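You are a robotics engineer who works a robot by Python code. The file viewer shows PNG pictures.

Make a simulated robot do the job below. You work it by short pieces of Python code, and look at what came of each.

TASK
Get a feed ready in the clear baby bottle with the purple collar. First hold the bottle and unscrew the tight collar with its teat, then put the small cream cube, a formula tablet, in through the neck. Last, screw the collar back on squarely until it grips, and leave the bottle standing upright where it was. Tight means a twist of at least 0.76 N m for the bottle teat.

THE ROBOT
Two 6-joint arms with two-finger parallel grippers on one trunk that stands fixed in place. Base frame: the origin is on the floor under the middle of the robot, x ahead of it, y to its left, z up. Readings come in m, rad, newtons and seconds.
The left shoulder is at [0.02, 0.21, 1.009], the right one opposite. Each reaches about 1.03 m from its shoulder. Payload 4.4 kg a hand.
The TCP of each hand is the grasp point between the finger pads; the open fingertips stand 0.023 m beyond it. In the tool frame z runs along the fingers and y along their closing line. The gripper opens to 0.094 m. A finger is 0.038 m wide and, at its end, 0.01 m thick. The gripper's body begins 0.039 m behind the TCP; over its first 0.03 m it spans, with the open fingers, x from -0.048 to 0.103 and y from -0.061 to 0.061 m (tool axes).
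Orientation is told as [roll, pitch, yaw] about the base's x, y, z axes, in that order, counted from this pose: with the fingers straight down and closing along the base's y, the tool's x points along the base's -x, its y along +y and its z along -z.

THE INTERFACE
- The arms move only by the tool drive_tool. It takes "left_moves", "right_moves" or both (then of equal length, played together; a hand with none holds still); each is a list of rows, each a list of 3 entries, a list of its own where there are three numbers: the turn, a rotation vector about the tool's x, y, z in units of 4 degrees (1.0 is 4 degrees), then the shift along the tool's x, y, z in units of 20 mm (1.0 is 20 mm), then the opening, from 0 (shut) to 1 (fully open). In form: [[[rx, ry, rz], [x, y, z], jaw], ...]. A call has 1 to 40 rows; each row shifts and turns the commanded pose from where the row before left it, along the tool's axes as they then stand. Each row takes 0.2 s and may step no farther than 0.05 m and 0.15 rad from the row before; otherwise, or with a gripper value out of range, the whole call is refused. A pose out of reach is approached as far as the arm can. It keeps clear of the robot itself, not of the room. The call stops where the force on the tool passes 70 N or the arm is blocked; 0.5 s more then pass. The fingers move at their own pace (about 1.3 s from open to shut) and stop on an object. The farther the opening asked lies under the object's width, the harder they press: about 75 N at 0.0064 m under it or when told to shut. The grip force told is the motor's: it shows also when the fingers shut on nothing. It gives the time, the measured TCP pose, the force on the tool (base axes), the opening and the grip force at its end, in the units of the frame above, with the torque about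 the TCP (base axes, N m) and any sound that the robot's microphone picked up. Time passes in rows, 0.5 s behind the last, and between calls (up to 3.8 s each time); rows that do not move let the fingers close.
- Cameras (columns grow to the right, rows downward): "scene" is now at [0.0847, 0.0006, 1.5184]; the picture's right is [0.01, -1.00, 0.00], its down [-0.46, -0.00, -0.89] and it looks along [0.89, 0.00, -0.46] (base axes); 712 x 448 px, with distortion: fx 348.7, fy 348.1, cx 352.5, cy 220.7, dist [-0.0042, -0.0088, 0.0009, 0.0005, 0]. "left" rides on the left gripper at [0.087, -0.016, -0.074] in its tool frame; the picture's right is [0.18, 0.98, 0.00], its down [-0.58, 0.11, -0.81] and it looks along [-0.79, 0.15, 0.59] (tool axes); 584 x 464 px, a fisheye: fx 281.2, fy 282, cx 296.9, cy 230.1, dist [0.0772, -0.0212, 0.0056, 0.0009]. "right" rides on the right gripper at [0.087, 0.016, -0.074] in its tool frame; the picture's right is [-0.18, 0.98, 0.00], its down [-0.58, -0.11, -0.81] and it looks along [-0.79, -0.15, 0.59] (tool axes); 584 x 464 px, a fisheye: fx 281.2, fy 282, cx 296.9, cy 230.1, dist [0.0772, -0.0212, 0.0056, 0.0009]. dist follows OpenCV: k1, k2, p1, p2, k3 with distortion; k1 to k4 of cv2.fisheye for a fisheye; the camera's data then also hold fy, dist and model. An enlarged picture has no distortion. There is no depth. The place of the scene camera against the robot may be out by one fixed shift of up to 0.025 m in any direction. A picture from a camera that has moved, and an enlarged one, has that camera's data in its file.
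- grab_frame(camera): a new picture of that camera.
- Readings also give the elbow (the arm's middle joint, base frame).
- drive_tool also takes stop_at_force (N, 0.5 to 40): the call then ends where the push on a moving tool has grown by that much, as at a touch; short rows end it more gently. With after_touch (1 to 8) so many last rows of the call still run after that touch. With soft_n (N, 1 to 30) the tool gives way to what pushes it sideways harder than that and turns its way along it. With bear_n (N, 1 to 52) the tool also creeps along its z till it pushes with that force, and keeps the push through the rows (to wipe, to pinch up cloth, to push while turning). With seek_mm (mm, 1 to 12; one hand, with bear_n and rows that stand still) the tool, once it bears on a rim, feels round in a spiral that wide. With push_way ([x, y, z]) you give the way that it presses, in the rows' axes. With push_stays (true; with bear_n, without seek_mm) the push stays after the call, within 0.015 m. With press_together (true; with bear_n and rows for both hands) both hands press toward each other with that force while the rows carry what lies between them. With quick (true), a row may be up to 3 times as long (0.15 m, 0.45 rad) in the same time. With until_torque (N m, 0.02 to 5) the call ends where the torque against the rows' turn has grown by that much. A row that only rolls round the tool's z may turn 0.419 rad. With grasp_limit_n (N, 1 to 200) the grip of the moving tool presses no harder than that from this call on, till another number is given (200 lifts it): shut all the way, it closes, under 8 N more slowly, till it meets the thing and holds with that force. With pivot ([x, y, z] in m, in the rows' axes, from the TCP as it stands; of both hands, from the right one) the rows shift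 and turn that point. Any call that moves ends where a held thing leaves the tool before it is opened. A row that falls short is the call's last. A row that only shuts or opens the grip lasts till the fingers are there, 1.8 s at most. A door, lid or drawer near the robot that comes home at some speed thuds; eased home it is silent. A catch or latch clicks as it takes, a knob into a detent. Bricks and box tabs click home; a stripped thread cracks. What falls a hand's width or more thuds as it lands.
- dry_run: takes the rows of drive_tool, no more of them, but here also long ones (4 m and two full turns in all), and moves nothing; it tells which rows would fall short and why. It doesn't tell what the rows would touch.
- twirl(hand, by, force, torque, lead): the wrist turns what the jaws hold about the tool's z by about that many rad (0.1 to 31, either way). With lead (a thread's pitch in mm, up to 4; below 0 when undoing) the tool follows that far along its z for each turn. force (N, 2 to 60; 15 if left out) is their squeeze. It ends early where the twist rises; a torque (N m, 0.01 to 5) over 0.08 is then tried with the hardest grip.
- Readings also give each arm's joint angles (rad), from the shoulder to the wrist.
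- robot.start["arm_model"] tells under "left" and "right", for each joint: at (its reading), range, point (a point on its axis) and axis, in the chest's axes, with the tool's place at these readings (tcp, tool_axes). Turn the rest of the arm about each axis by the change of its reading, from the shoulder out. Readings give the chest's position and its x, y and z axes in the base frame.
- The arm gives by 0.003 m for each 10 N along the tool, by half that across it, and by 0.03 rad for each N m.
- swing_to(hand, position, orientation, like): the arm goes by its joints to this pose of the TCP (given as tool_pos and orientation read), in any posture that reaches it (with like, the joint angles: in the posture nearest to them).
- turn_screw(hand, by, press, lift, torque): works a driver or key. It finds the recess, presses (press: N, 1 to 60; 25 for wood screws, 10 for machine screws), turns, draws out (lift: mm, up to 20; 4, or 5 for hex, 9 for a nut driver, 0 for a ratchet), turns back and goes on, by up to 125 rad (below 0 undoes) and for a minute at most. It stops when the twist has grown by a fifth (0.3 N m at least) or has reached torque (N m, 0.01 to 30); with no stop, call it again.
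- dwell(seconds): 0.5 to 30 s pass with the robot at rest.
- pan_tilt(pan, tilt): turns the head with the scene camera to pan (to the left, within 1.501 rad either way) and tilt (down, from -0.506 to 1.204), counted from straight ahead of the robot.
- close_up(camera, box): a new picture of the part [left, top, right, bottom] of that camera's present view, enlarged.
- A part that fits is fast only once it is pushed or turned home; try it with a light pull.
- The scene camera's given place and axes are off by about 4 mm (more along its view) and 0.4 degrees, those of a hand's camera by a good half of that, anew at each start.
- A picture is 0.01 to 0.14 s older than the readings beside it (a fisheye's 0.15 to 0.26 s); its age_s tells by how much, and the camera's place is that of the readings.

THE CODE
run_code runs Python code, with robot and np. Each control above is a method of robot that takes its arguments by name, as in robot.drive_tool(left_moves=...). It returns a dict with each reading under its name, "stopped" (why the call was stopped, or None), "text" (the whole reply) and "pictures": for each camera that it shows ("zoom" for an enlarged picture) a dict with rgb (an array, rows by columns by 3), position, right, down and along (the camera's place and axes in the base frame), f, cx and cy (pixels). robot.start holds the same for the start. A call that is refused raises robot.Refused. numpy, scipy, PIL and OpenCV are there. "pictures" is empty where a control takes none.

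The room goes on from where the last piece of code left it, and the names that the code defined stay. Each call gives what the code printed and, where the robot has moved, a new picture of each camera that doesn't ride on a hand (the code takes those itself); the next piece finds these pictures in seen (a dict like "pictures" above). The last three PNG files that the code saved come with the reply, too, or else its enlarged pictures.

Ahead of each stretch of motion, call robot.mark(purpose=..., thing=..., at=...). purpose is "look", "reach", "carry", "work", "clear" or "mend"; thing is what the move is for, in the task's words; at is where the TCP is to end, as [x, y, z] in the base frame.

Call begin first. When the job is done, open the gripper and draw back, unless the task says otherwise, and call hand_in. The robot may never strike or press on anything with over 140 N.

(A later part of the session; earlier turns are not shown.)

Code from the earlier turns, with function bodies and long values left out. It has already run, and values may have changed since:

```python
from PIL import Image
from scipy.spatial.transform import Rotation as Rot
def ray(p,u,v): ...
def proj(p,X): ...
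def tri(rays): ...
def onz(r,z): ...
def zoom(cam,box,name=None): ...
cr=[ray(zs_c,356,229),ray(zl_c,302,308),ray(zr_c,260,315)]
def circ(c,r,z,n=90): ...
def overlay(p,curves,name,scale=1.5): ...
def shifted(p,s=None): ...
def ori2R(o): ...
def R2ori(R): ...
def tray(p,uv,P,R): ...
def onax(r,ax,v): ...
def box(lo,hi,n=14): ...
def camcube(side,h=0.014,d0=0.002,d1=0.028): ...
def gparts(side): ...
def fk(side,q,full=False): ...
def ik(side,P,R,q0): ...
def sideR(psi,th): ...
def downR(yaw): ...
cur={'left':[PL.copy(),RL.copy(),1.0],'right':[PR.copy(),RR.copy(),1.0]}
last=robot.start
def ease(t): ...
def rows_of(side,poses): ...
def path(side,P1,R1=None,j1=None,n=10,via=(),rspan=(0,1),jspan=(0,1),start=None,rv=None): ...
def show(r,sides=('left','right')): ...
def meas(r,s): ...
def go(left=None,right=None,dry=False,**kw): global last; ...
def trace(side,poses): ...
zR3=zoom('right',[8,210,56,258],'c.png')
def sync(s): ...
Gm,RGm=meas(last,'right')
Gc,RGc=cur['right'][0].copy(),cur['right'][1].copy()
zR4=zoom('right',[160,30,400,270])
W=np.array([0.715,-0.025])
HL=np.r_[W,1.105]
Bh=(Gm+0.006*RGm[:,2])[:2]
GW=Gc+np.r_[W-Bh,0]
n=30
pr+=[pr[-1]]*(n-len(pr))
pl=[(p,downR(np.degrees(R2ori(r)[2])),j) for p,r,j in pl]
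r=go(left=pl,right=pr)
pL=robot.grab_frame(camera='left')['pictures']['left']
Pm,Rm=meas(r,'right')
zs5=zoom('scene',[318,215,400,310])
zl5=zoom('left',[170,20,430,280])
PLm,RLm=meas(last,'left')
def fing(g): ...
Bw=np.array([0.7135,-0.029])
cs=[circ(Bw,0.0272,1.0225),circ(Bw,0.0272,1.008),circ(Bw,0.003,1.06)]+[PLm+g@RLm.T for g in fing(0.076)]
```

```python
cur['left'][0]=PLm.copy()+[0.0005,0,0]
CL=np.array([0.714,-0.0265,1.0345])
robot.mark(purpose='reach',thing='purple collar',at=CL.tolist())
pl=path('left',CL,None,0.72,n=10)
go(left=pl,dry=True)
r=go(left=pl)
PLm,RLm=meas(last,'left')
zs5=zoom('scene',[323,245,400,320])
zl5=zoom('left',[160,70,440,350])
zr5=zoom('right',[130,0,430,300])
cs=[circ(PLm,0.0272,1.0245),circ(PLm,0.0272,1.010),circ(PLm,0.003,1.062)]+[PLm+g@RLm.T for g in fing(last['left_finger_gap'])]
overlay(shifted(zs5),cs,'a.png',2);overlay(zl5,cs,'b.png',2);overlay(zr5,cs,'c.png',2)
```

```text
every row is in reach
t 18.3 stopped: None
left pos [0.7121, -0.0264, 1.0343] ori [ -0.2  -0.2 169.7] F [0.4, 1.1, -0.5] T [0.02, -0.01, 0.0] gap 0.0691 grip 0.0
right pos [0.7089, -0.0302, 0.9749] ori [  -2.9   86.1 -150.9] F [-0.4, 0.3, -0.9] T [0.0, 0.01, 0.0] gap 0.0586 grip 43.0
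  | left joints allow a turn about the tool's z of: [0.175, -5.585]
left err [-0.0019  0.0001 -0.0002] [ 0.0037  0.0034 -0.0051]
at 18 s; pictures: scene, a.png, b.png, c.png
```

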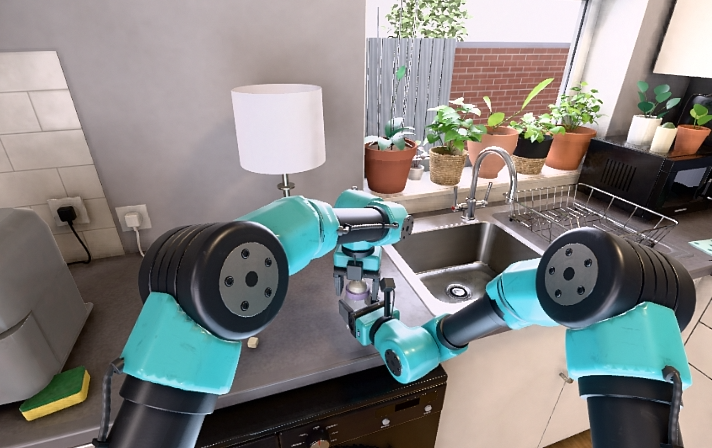

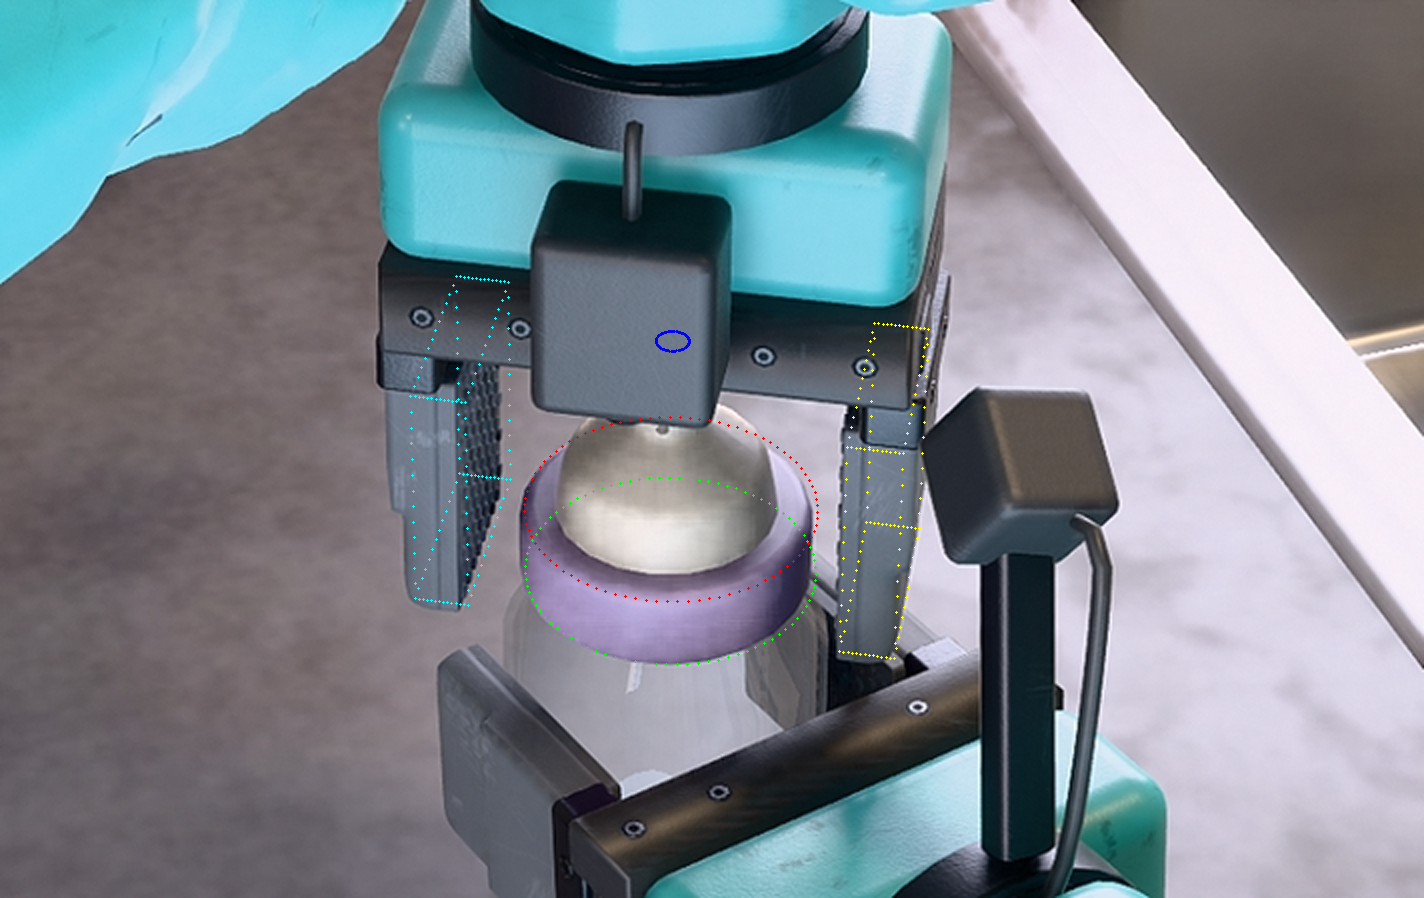

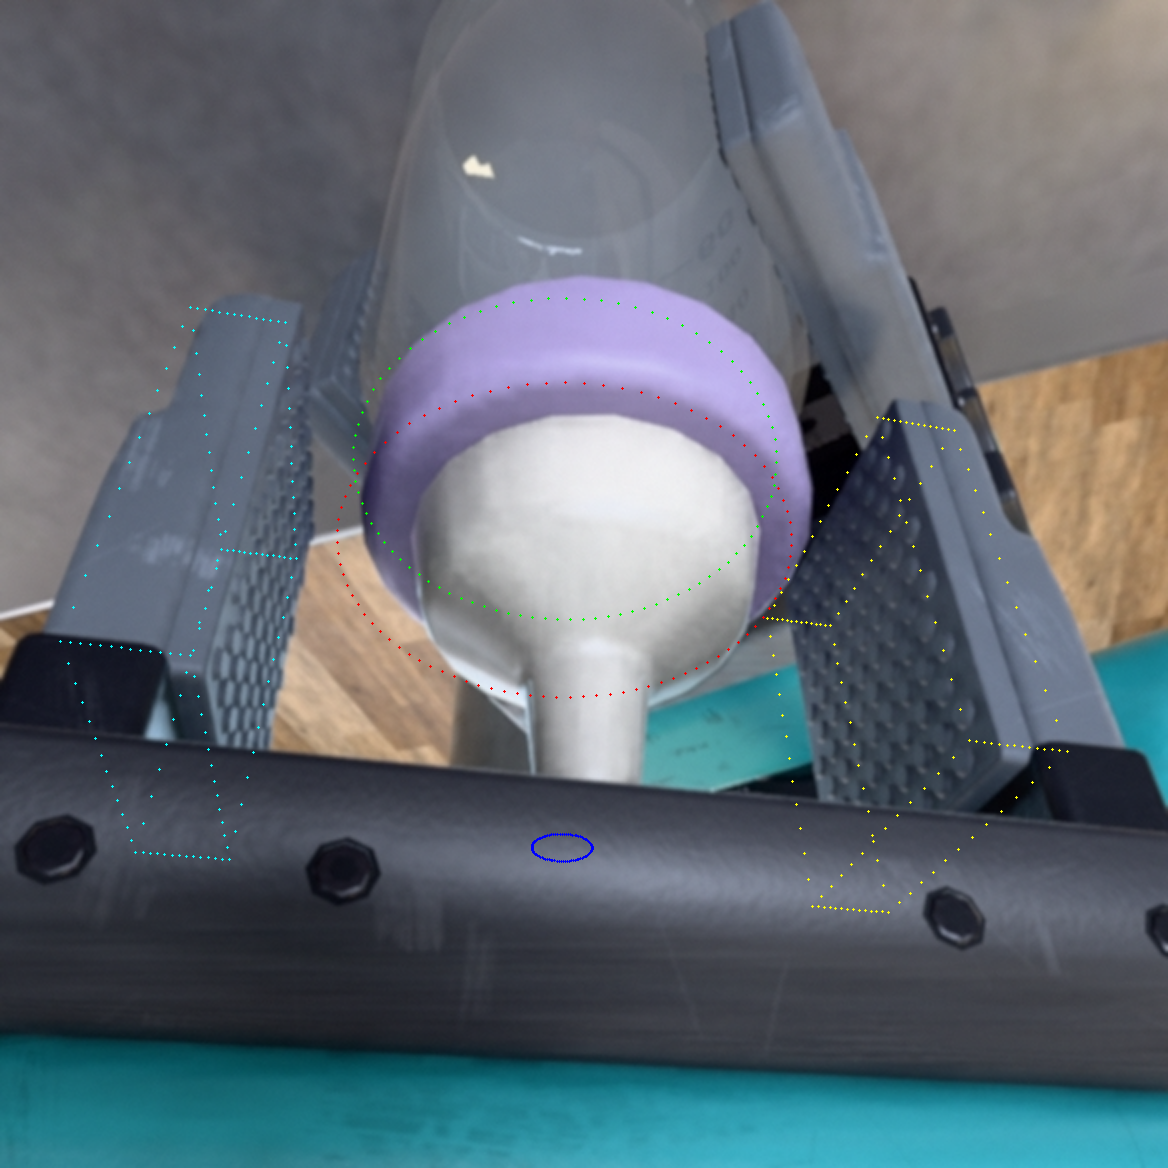

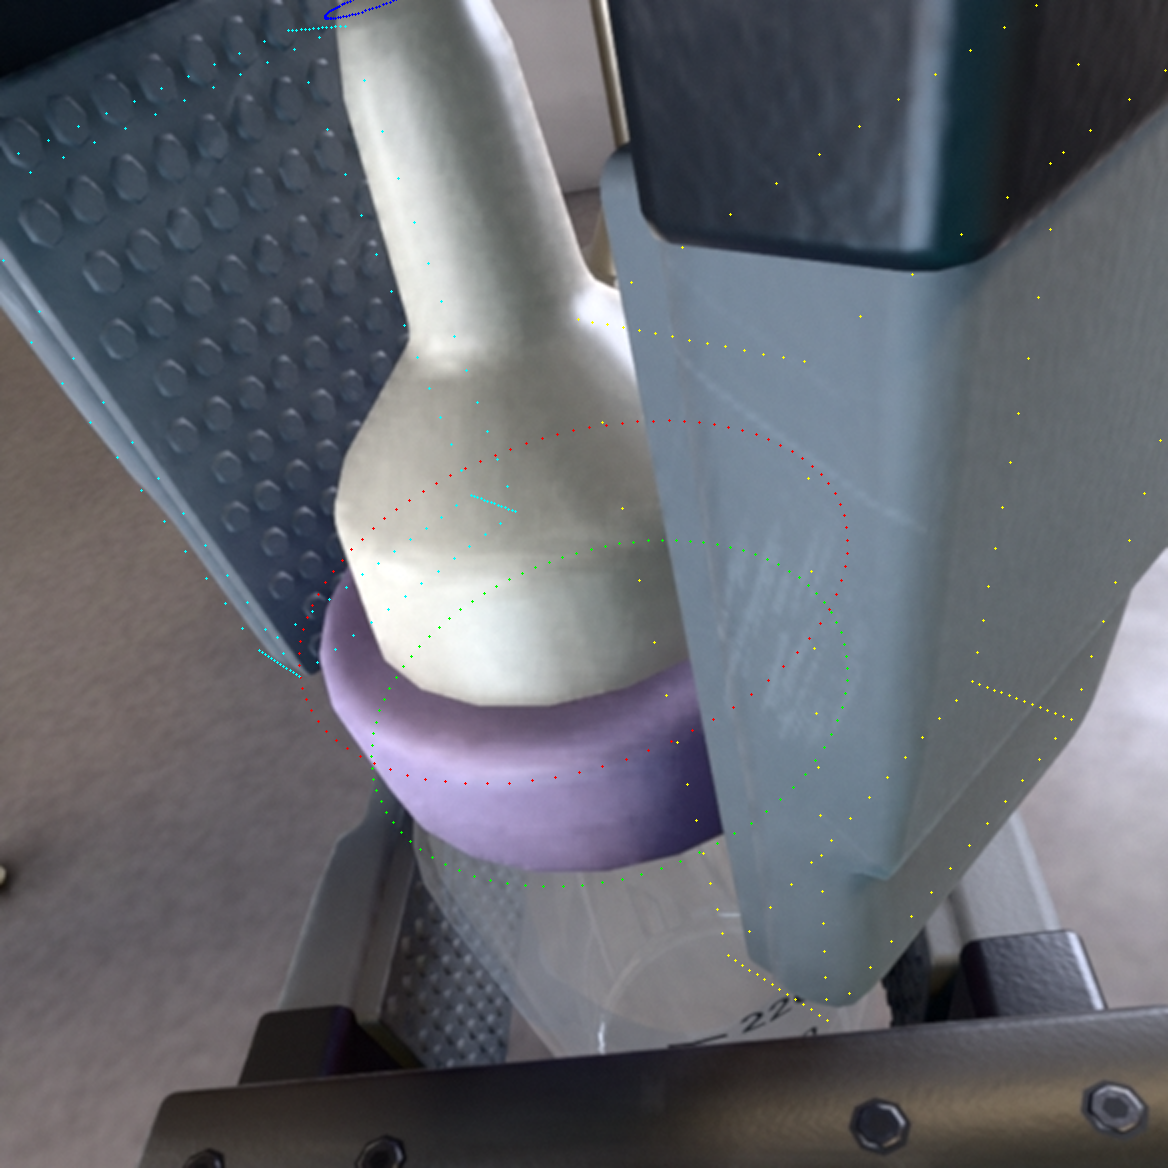

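```python
def turn(side,deg,step=8,lead=0.003,jaw=None,start=None,first=()):
    P,R,j=cur[side] if start is None else start
    j=j if jaw is None else jaw
    a=list(np.cumsum(first)) if len(first) else []
    a0=a[-1] if a else 0
    n=int(np.ceil((abs(deg)-a0)/step));a+=[a0+(abs(deg)-a0)*(k+1)/n for k in range(n)]
    return [(P+[0,0,lead*np.sign(deg)*x/360],Rot.from_euler('z',np.sign(deg)*x,degrees=True).as_matrix()@R,j) for x in a]
CL=CL+[0.001,-0.0004,0]
R_=cur['left'][1]
r=go(left=[(CL,R_,0.72),(CL,R_,0.0)])
robot.mark(purpose='work',thing='purple collar',at=CL.tolist())
r=go(left=turn('left',50,first=(2,3,4,5,6,7)))
zs5=zoom('scene',[313,245,410,330],'a.png')
Image.fromarray(robot.grab_frame(camera='right')['pictures']['right']['rgb']).save('b.png')
```

```text
t 19.4 stopped: None
left pos [0.7144, -0.027, 1.0339] ori [ -0.2  -0.2 169.7] F [0.6, -0.1, -0.2] T [0.04, -0.02, -0.02] gap 0.0535 grip 74.9
right pos [0.7089, -0.0302, 0.9749] ori [  -3.1   86.1 -151. ] F [0.5, -0.1, -0.6] T [0.03, 0.0, 0.0] gap 0.0586 grip 43.1
  | left joints allow a turn about the tool's z of: [0.175, -5.585]
left err [-0.0006 -0.0001 -0.0006] [ 0.0035  0.0024 -0.0051]
t 21.6 stopped: None
left pos [0.7147, -0.0264, 1.035] ori [  -0.2   -0.2 -139.7] F [-3.0, 0.6, -0.1] T [-0.01, 0.09, -0.03] gap 0.0535 grip 74.5
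right pos [0.7121, -0.0301, 0.9758] ori [  -3.    86.3 -151.4] F [2.6, 0.2, 2.0] T [0.03, 0.12, 0.03] gap 0.0578 grip 44.6
  | left joints allow a turn about the tool's z of: [1.047, -4.712]
left err [-0.0003  0.0005  0.0001] [0.0011 0.0049 0.0045]
at 22 s; pictures: scene, a.png, b.png
```

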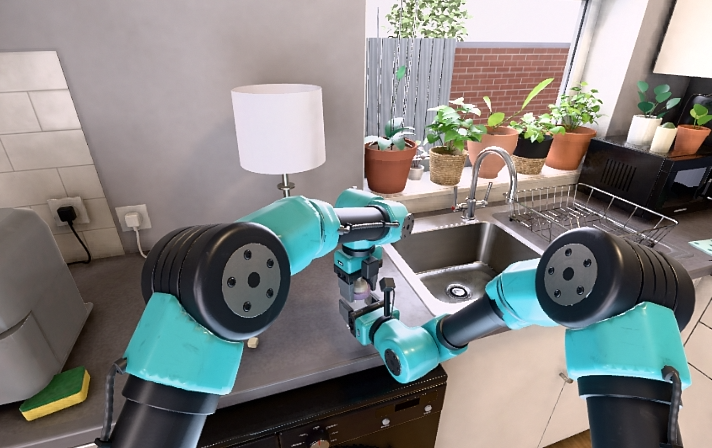

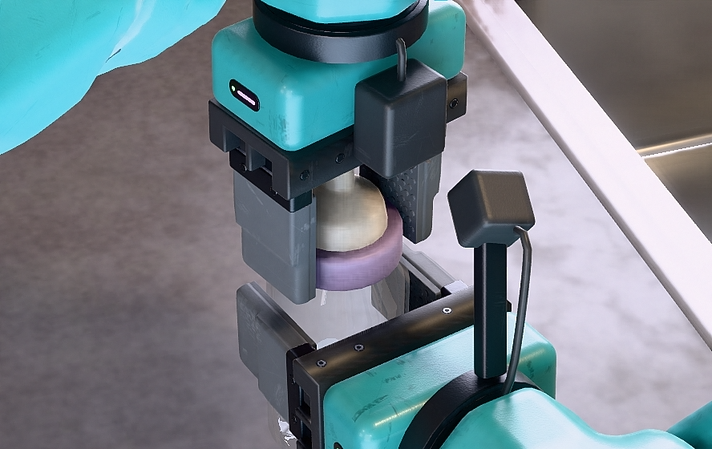

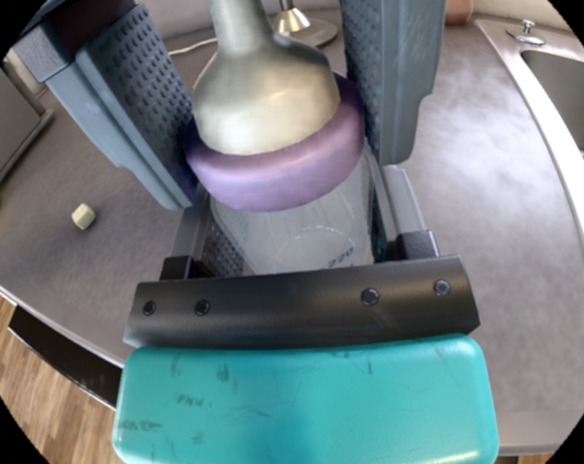

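```python
pl=turn('left',120,first=(4,))
go(left=pl,dry=True)
r=go(left=pl)
Image.fromarray(robot.grab_frame(camera='right')['pictures']['right']['rgb']).save('b.png')
zs5=zoom('scene',[313,245,410,330],'a.png')
```

```text
every row is in reach
t 25.1 stopped: None
left pos [0.714, -0.0273, 1.036] ori [ -0.3   0.1 -19.9] F [-1.7, -0.6, -1.7] T [-0.02, -0.03, -0.06] gap 0.0535 grip 74.8
right pos [0.711, -0.0298, 0.9766] ori [  -2.2   86.1 -150.7] F [1.9, 0.4, 1.2] T [-0.02, 0.1, 0.02] gap 0.0578 grip 44.0
  | left joints allow a turn about the tool's z of: [3.142, -2.618]
left err [-0.001  -0.0004  0.0001] [-0.004   0.0036  0.0011]
at 25 s; pictures: scene, b.png, a.png
```

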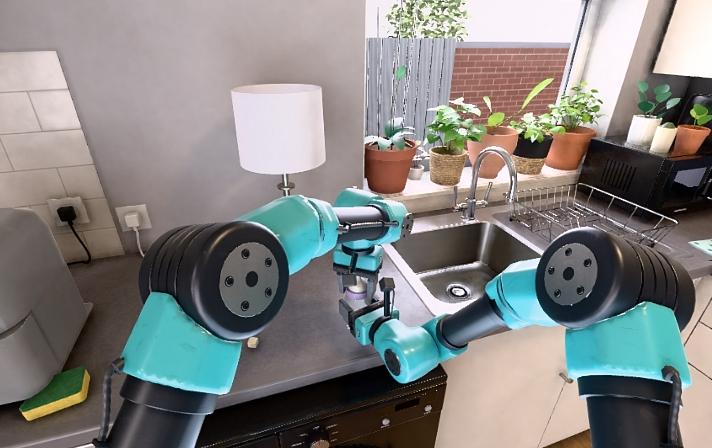

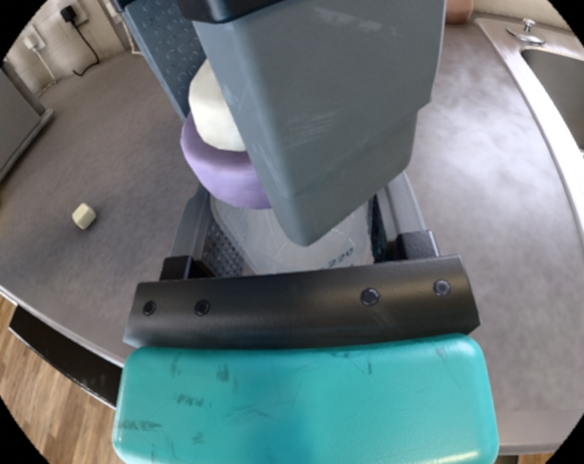

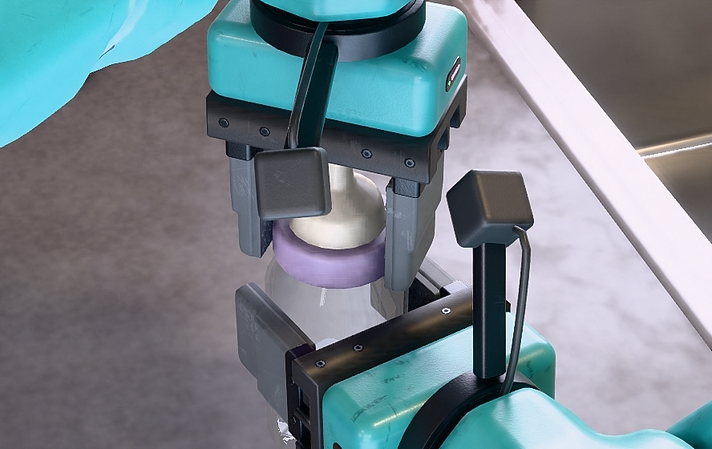

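```python
def hold(side,jaw,n=1,start=None):
    P,R,_=cur[side] if start is None else start
    return [(P.copy(),R.copy(),jaw)]*n
pl=hold('left',0.69)
pl+=turn('left',-170,step=22,lead=0,start=pl[-1],first=(10,))
pl+=hold('left',0.69,start=pl[-1])
pl+=hold('left',0.0,start=pl[-1])
r=go(left=pl)
r=go(left=turn('left',170,first=(4,)))
Image.fromarray(robot.grab_frame(camera='right')['pictures']['right']['rgb']).save('b.png')
zs5=zoom('scene',[313,245,410,330],'a.png')
```

```text
t 28.8 stopped: None
left pos [0.7147, -0.0272, 1.0373] ori [  0.1  -0.1 170. ] F [0.3, -0.5, 0.5] T [0.02, -0.01, -0.05] gap 0.0527 grip 75.2
right pos [0.7107, -0.0298, 0.9761] ori [  -0.2   86.1 -148.8] F [0.2, 1.2, -0.8] T [-0.05, -0.03, 0.0] gap 0.0578 grip 44.0
  | left joints allow a turn about the tool's z of: [0.175, -5.585]
left err [-0.0003 -0.0003  0.0014] [-0.0008  0.0012 -0.0001]
t 33.6 stopped: None
left pos [0.7149, -0.0267, 1.0383] ori [  0.1   0.3 -20.2] F [-4.4, 0.9, -0.6] T [0.01, 0.07, 0.04] gap 0.0527 grip 74.8
right pos [0.7123, -0.0287, 0.9758] ori [  -4.5   86.1 -152.9] F [3.3, -0.4, -0.6] T [0.02, 0.19, 0.0] gap 0.0578 grip 44.4
  | left joints allow a turn about the tool's z of: [3.142, -2.618]
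left err [-0.0001  0.0002  0.001 ] [ 0.0027  0.0044 -0.0029]
at 34 s; pictures: scene, b.png, a.png
```

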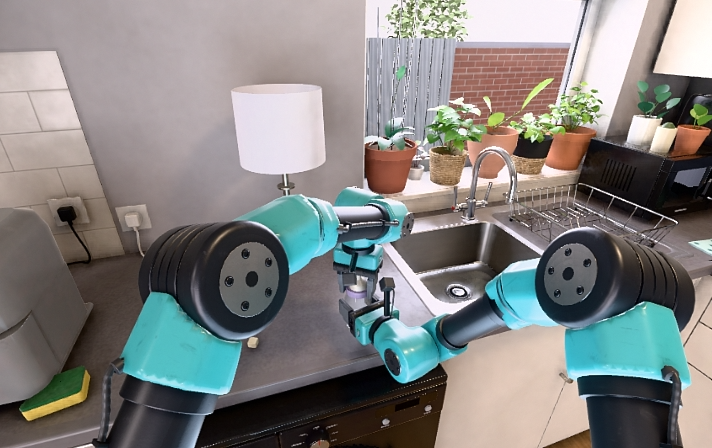

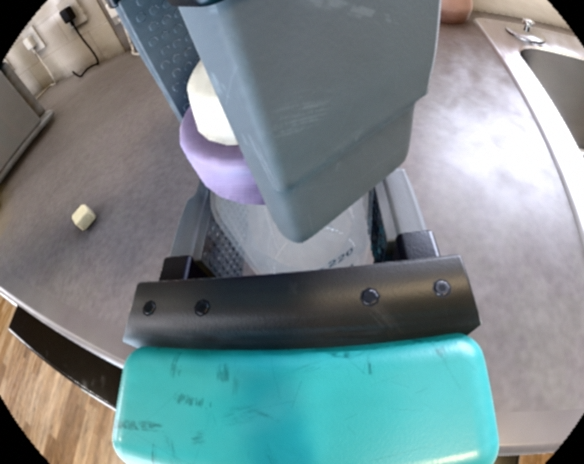

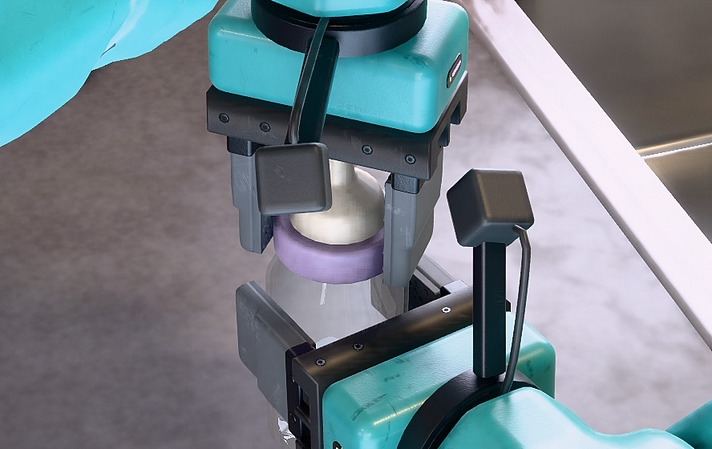

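```python
P_,R_,_=cur['left'];P340=P_.copy()
pl=[(P_+np.array([-0.0012,0,0.004])*k/3,R_,0) for k in (1,2,3)];pl+=[pl[-1]]*2
r=go(left=pl)
Image.fromarray(robot.grab_frame(camera='right')['pictures']['right']['rgb']).save('b.png')
zs5=zoom('scene',[313,245,410,330],'a.png')
```

```text
t 34.7 stopped: None
left pos [0.7138, -0.0272, 1.042] ori [  0.1   0.2 -20.2] F [-0.6, -0.2, -1.4] T [-0.03, 0.01, 0.0] gap 0.0527 grip 74.8
right pos [0.7097, -0.0294, 0.9749] ori [  -2.6   86.2 -151.1] F [1.5, -1.1, -0.2] T [0.01, 0.08, -0.01] gap 0.0578 grip 44.7
  | left joints allow a turn about the tool's z of: [3.142, -2.618]
left err [ 0.     -0.0003  0.0007] [ 0.0023  0.0034 -0.0039]
at 35 s; pictures: scene, b.png, a.png
```

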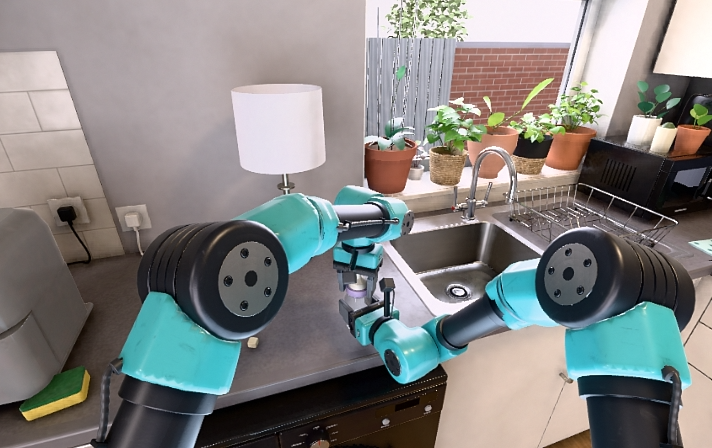

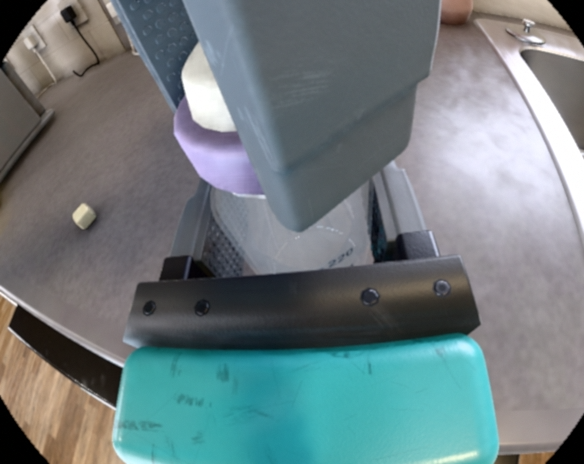

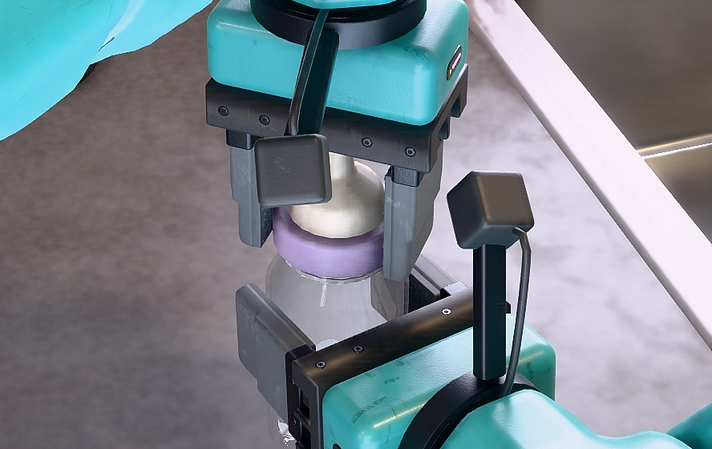

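```python
Pfree=cur['left'][0].copy();Rfree=cur['left'][1].copy()
SP=np.array([0.742,0.135,0.941])
pl=path('left',SP,n=20,via=[Pfree+[0,0,0.05],Pfree+[0,0,0.06],[SP[0],SP[1],1.10],[SP[0],SP[1],1.03]])
for p,_,_ in pl[:12]: print(np.round(p-Pfree,4))
q,e=ik('left',SP-[0,0,0.008],Rfree,last['left_joint angles']);_,_,pts,axs=fk('left',q,True);print(q,pts[5],axs[5],pts[4],axs[4])
go(left=pl,dry=True);
```

```text
[0.     0.     0.0015]
[0.     0.     0.0059]
[0.     0.0002 0.0125]
[0.0002 0.0012 0.0204]
[0.0007 0.004  0.0287]
[0.0018 0.0102 0.0363]
[0.0036 0.0209 0.0422]
[0.0064 0.0369 0.0453]
[0.01   0.0576 0.0448]
[0.0141 0.0809 0.04  ]
[0.0182 0.1043 0.0306]
[0.0218 0.125  0.0169]
[-0.233   0.919   0.      1.3392 -0.4059  1.0065  0.1243] [0.742  0.1351 1.11  ] [ 0.4559  0.89   -0.    ] [0.5203 0.1692 1.2446] [-0.7521  0.3853  0.5349]
every row is in reach
at 35 s; pictures: scene
```

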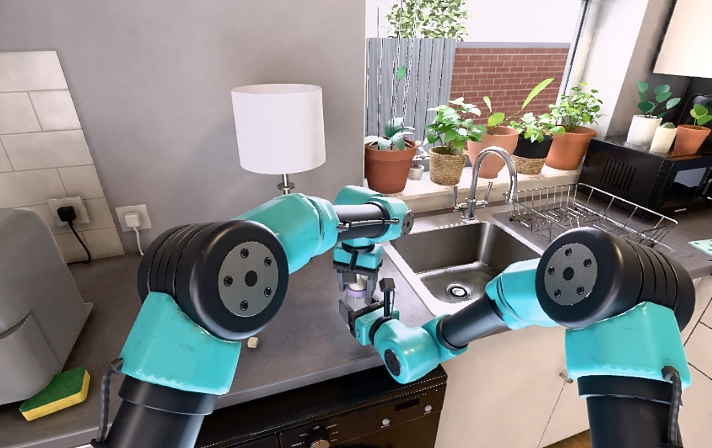

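```python
robot.mark(purpose='carry',thing='purple collar',at=[SP[0],SP[1],0.933])
r=go(left=pl)
pl=[(SP-[0,0,0.0015*k],Rfree,0) for k in range(1,10)]
r=go(left=pl,stop_at_force=3)
Image.fromarray(robot.grab_frame(camera='left')['pictures']['left']['rgb']).save('a.png')
zr6=zoom('right',[170,40,410,280],'b.png')
zr7=zoom('right',[70,60,230,220],'c.png')
```

```text
t 39.0 stopped: None
left pos [0.7433, 0.1346, 0.9426] ori [  0.    0.2 -20.4] F [0.6, -0.7, -1.1] T [-0.03, 0.02, 0.02] gap 0.0527 grip 74.4
right pos [0.7095, -0.0295, 0.9747] ori [  -1.7   86.3 -150.1] F [-0.4, -0.7, 0.9] T [0.05, 0.01, -0.03] gap 0.0578 grip 44.1
  | left joints allow a turn about the tool's z of: [3.142, -2.793]
left err [ 0.0013 -0.0004  0.0016] [ 0.0014  0.0038 -0.0069]
t 41.1 stopped: stopped in row 8 (left hand): the force on the tool changed by as much as was asked; the commanded pose now lies on the row's line, as far along as the tool got
left pos [0.7415, 0.1347, 0.9329] ori [  0.    0.2 -20.4] F [-0.3, -0.9, 0.4] T [0.0, 0.01, 0.01] gap 0.0527 grip 74.7
right pos [0.7095, -0.0295, 0.9747] ori [  -1.5   86.3 -150.1] F [-0.4, -0.2, -0.1] T [0.03, -0.02, 0.01] gap 0.0578 grip 44.1
  | left joints allow a turn about the tool's z of: [3.142, -2.793]
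  | stopped in row 8 (left hand): the force on the tool changed by as much as was asked; the commanded pose now lies on the row's line, as far along as the tool got
left err [-0.0005 -0.0003  0.0054] [ 0.0014  0.0038 -0.0069]
at 41 s; pictures: scene, a.png, b.png, c.png
```

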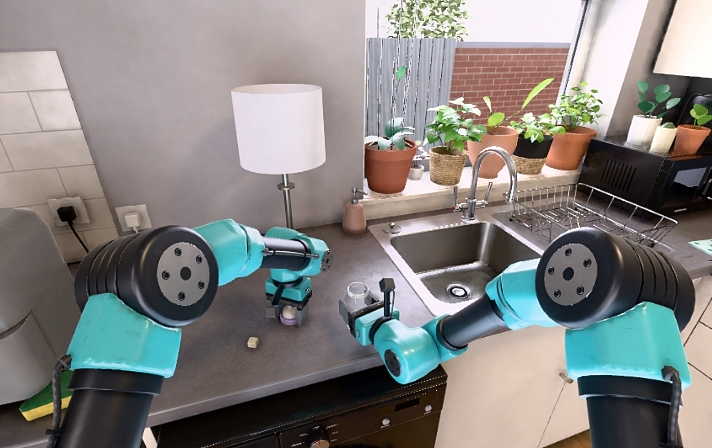

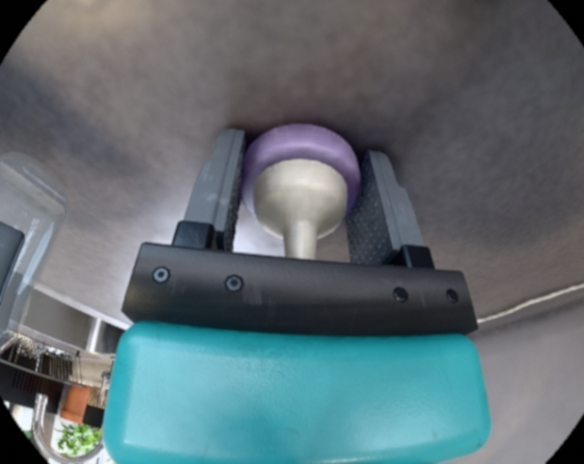

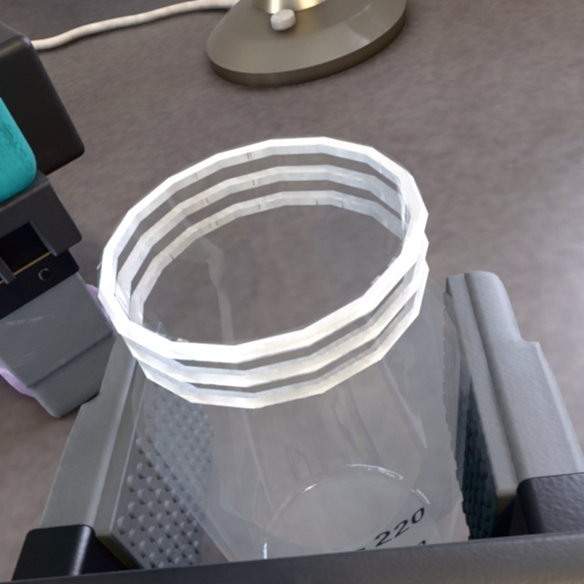

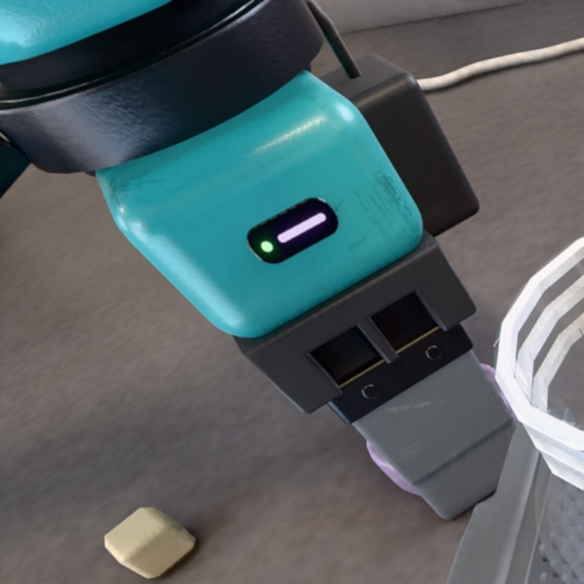

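```python
cur['left']=[np.array([SP[0],SP[1],0.9325]),Rfree.copy(),0]
SPc=cur['left'][0].copy()
ref_collar=zoom('left',[200,90,400,290],'c.png')
print(tri([ray(zr7,150,543),cr[1]]),tri([ray(zr7,150,543),ray(zR3,295,286),cr[1],cr[2]]))
zs6=zoom('scene',[235,265,405,360])
N=np.array([0.7135,-0.0275])
CU=np.array([0.6528,0.207,0.916])
PLm,RLm=meas(last,'left')
cube=CU+box([-.009,-.009,-.007],[.009,.009,.007],6)@Rot.from_euler('z',-4,degrees=True).as_matrix().T
cs=[circ(N,0.0245,1.021),circ(N,0.0215,1.021),cube]+[PLm+g@RLm.T for g in fing(last['left_finger_gap'])]
overlay(shifted(zs6),cs,'a.png',2);overlay(zr6,cs,'b.png',2)
```

```text
(array([0.6523, 0.207 , 0.917 ]), [0.0013, 0.0013]) (array([0.6531, 0.2068, 0.9168]), [0.0009, 0.001, 0.002, 0.0018])
at 41 s; pictures: c.png, a.png, b.png
```

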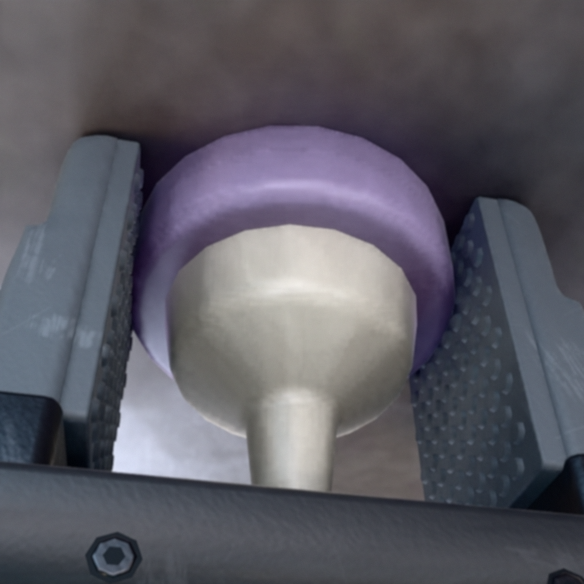

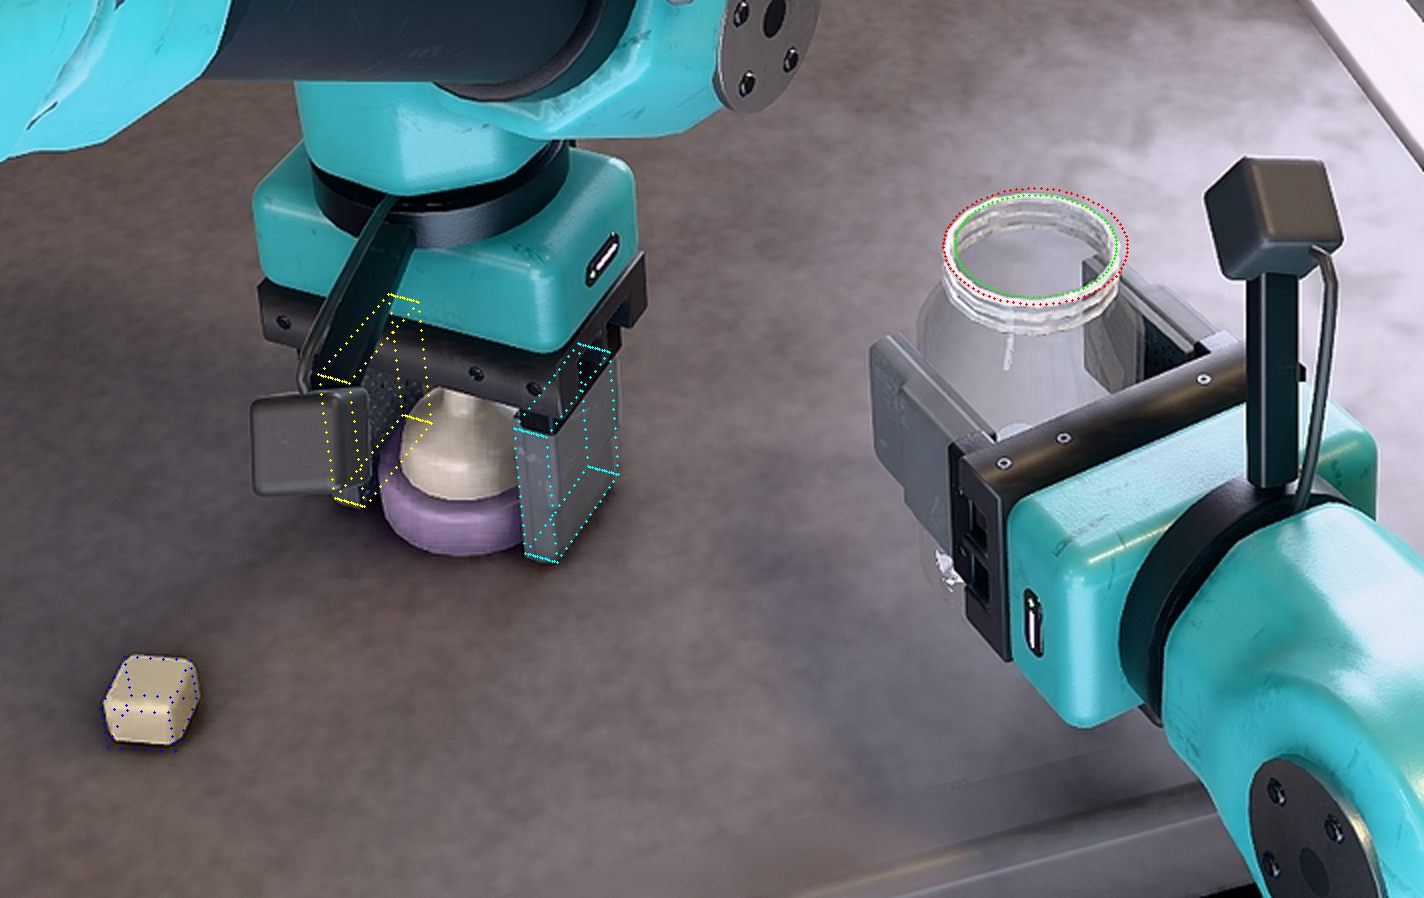

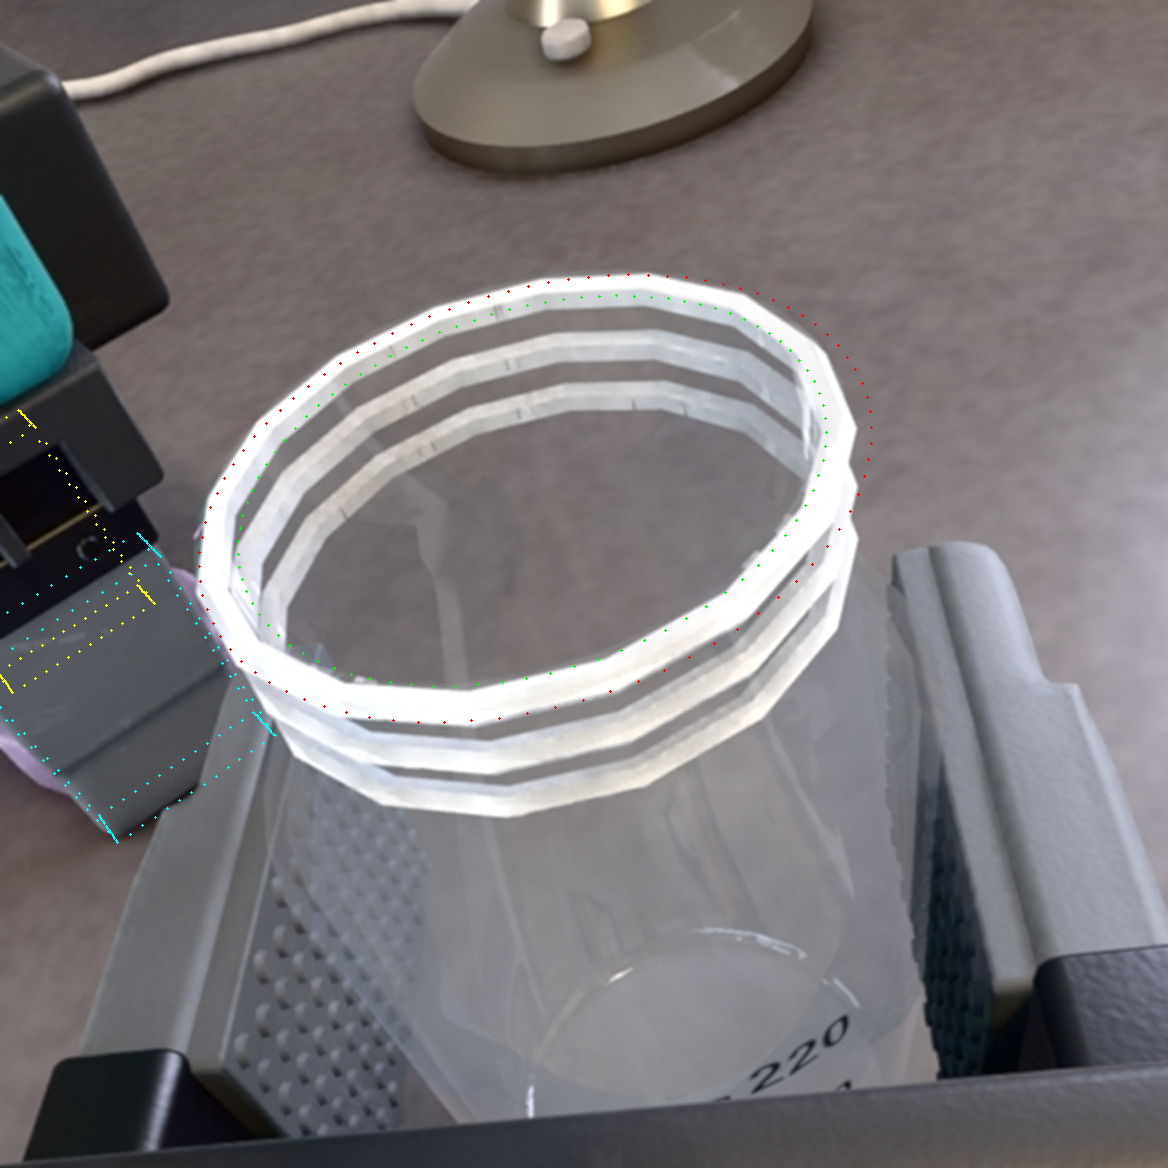

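```python
robot.mark(purpose='clear',thing='purple collar',at=(SPc+[0,0,0.07]).tolist())
r=go(left=hold('left',0.74))
CG=np.array([0.6533,0.2064,0.9362]);Rc=Rot.from_euler('z',16,degrees=True).as_matrix()@Rfree
pl=path('left',CG,Rc,0.45,n=18,via=[SPc+[0,0,0.07],SPc+[0,0,0.10],CG+[0,0,0.10],CG+[0,0,0.05]],rspan=(0.3,0.8),jspan=(0.4,0.75))
for p,_,j in pl: print(np.round(p-SPc,4),round(j,2))
robot.mark(purpose='reach',thing='formula tablet',at=CG.tolist())
r=go(left=pl)
zoom('left',[200,90,400,290],'a.png');zoom('scene',[215,275,345,365],'b.png');
```

```text
t 41.7 stopped: None
left pos [0.7415, 0.1348, 0.9329] ori [  0.    0.2 -20.4] F [0.0, 0.7, 0.2] T [0.0, 0.01, 0.01] gap 0.0694 grip 0.1
right pos [0.7095, -0.0294, 0.9747] ori [  -1.5   86.3 -150.1] F [0.1, 0.2, -0.5] T [0.0, 0.03, 0.0] gap 0.0578 grip 45.2
  | left joints allow a turn about the tool's z of: [3.142, -2.793]
left err [-0.0005 -0.0002  0.0004] [ 0.0014  0.0038 -0.0069]
[-0.      0.      0.0026] 0.74
[-0.      0.      0.0102] 0.74
[-0.0002  0.0002  0.0217] 0.74
[-0.0012  0.001   0.0357] 0.74
[-0.0038  0.0031  0.0503] 0.74
[-0.0092  0.0074  0.064 ] 0.74
[-0.018   0.0145  0.0748] 0.74
[-0.0302  0.0243  0.0815] 0.7
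[-0.0444  0.0357  0.0831] 0.66
[-0.0585  0.0471  0.0795] 0.61
[-0.0707  0.0569  0.0711] 0.57
[-0.0795  0.064   0.0593] 0.52
[-0.0849  0.0683  0.0457] 0.47
[-0.0875  0.0704  0.0322] 0.45
[-0.0885  0.0712  0.0203] 0.45
[-0.0887  0.0714  0.0112] 0.45
[-0.0887  0.0714  0.0056] 0.45
[-0.0887  0.0714  0.0037] 0.45
t 45.6 stopped: None
left pos [0.6539, 0.207, 0.9368] ori [-0.1  0.2 -4.1] F [0.4, -0.1, -0.3] T [0.02, -0.01, 0.0] gap 0.0418 grip 0.1
right pos [0.7095, -0.0295, 0.9747] ori [  -1.5   86.3 -150.1] F [1.3, -0.3, -0.2] T [0.0, 0.0, 0.0] gap 0.0578 grip 44.5
  | left joints allow a turn about the tool's z of: [3.316, -2.443]
left err [0.0006 0.0006 0.0006] [-0.0008  0.0031 -0.0022]
at 46 s; pictures: scene, a.png, b.png
```

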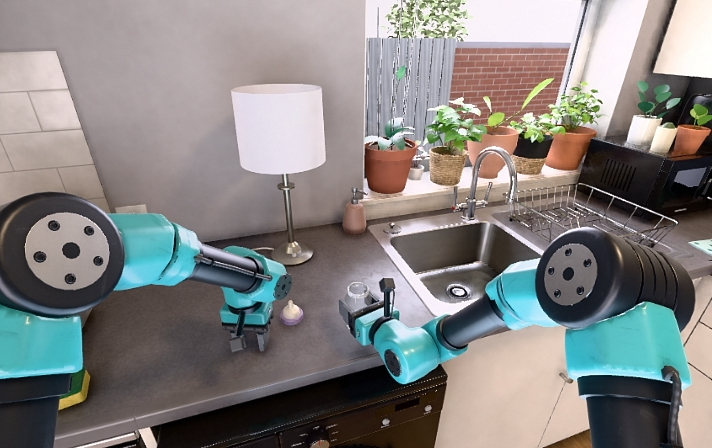

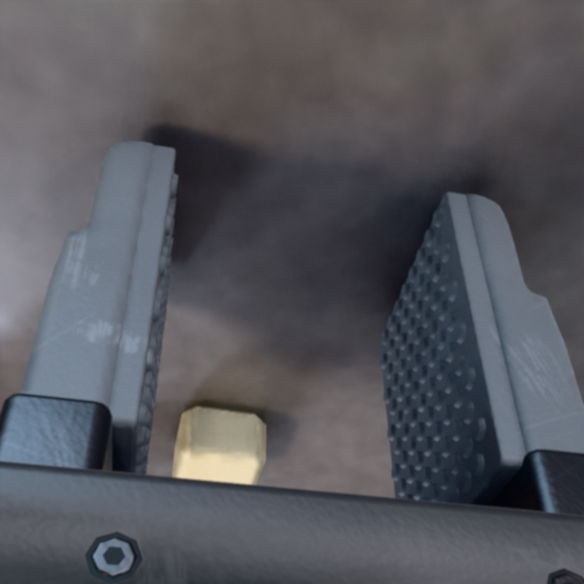

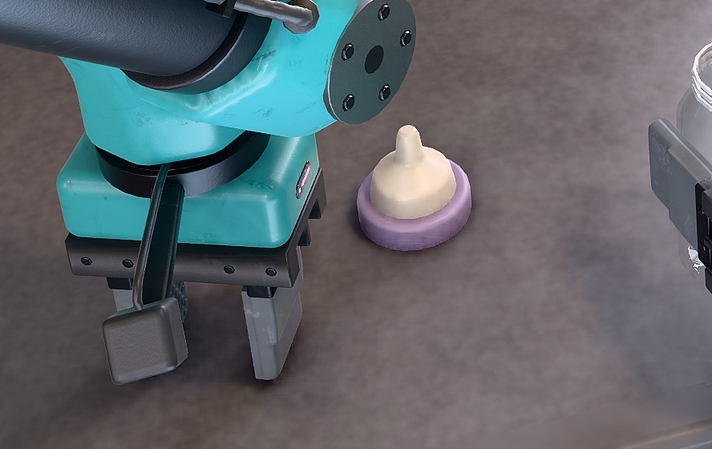

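```python
zl8=zoom('left',[200,90,400,290]);zr8=zoom('right',[30,120,190,280]);zs8=zoom('scene',[215,300,305,365])
PLm,RLm=meas(last,'left')
cs=[cube]+[PLm+g@RLm.T for g in fing(last['left_finger_gap'])]
overlay(zl8,cs,'a.png',1.5);overlay(zr8,cs,'b.png',1.5);overlay(shifted(zs8),cs,'c.png',1.5)
print(onz(ray(zl8,225,409),0.909))
```

```text
[0.7013 0.1967 0.909 ]
at 46 s; pictures: a.png, b.png, c.png
```

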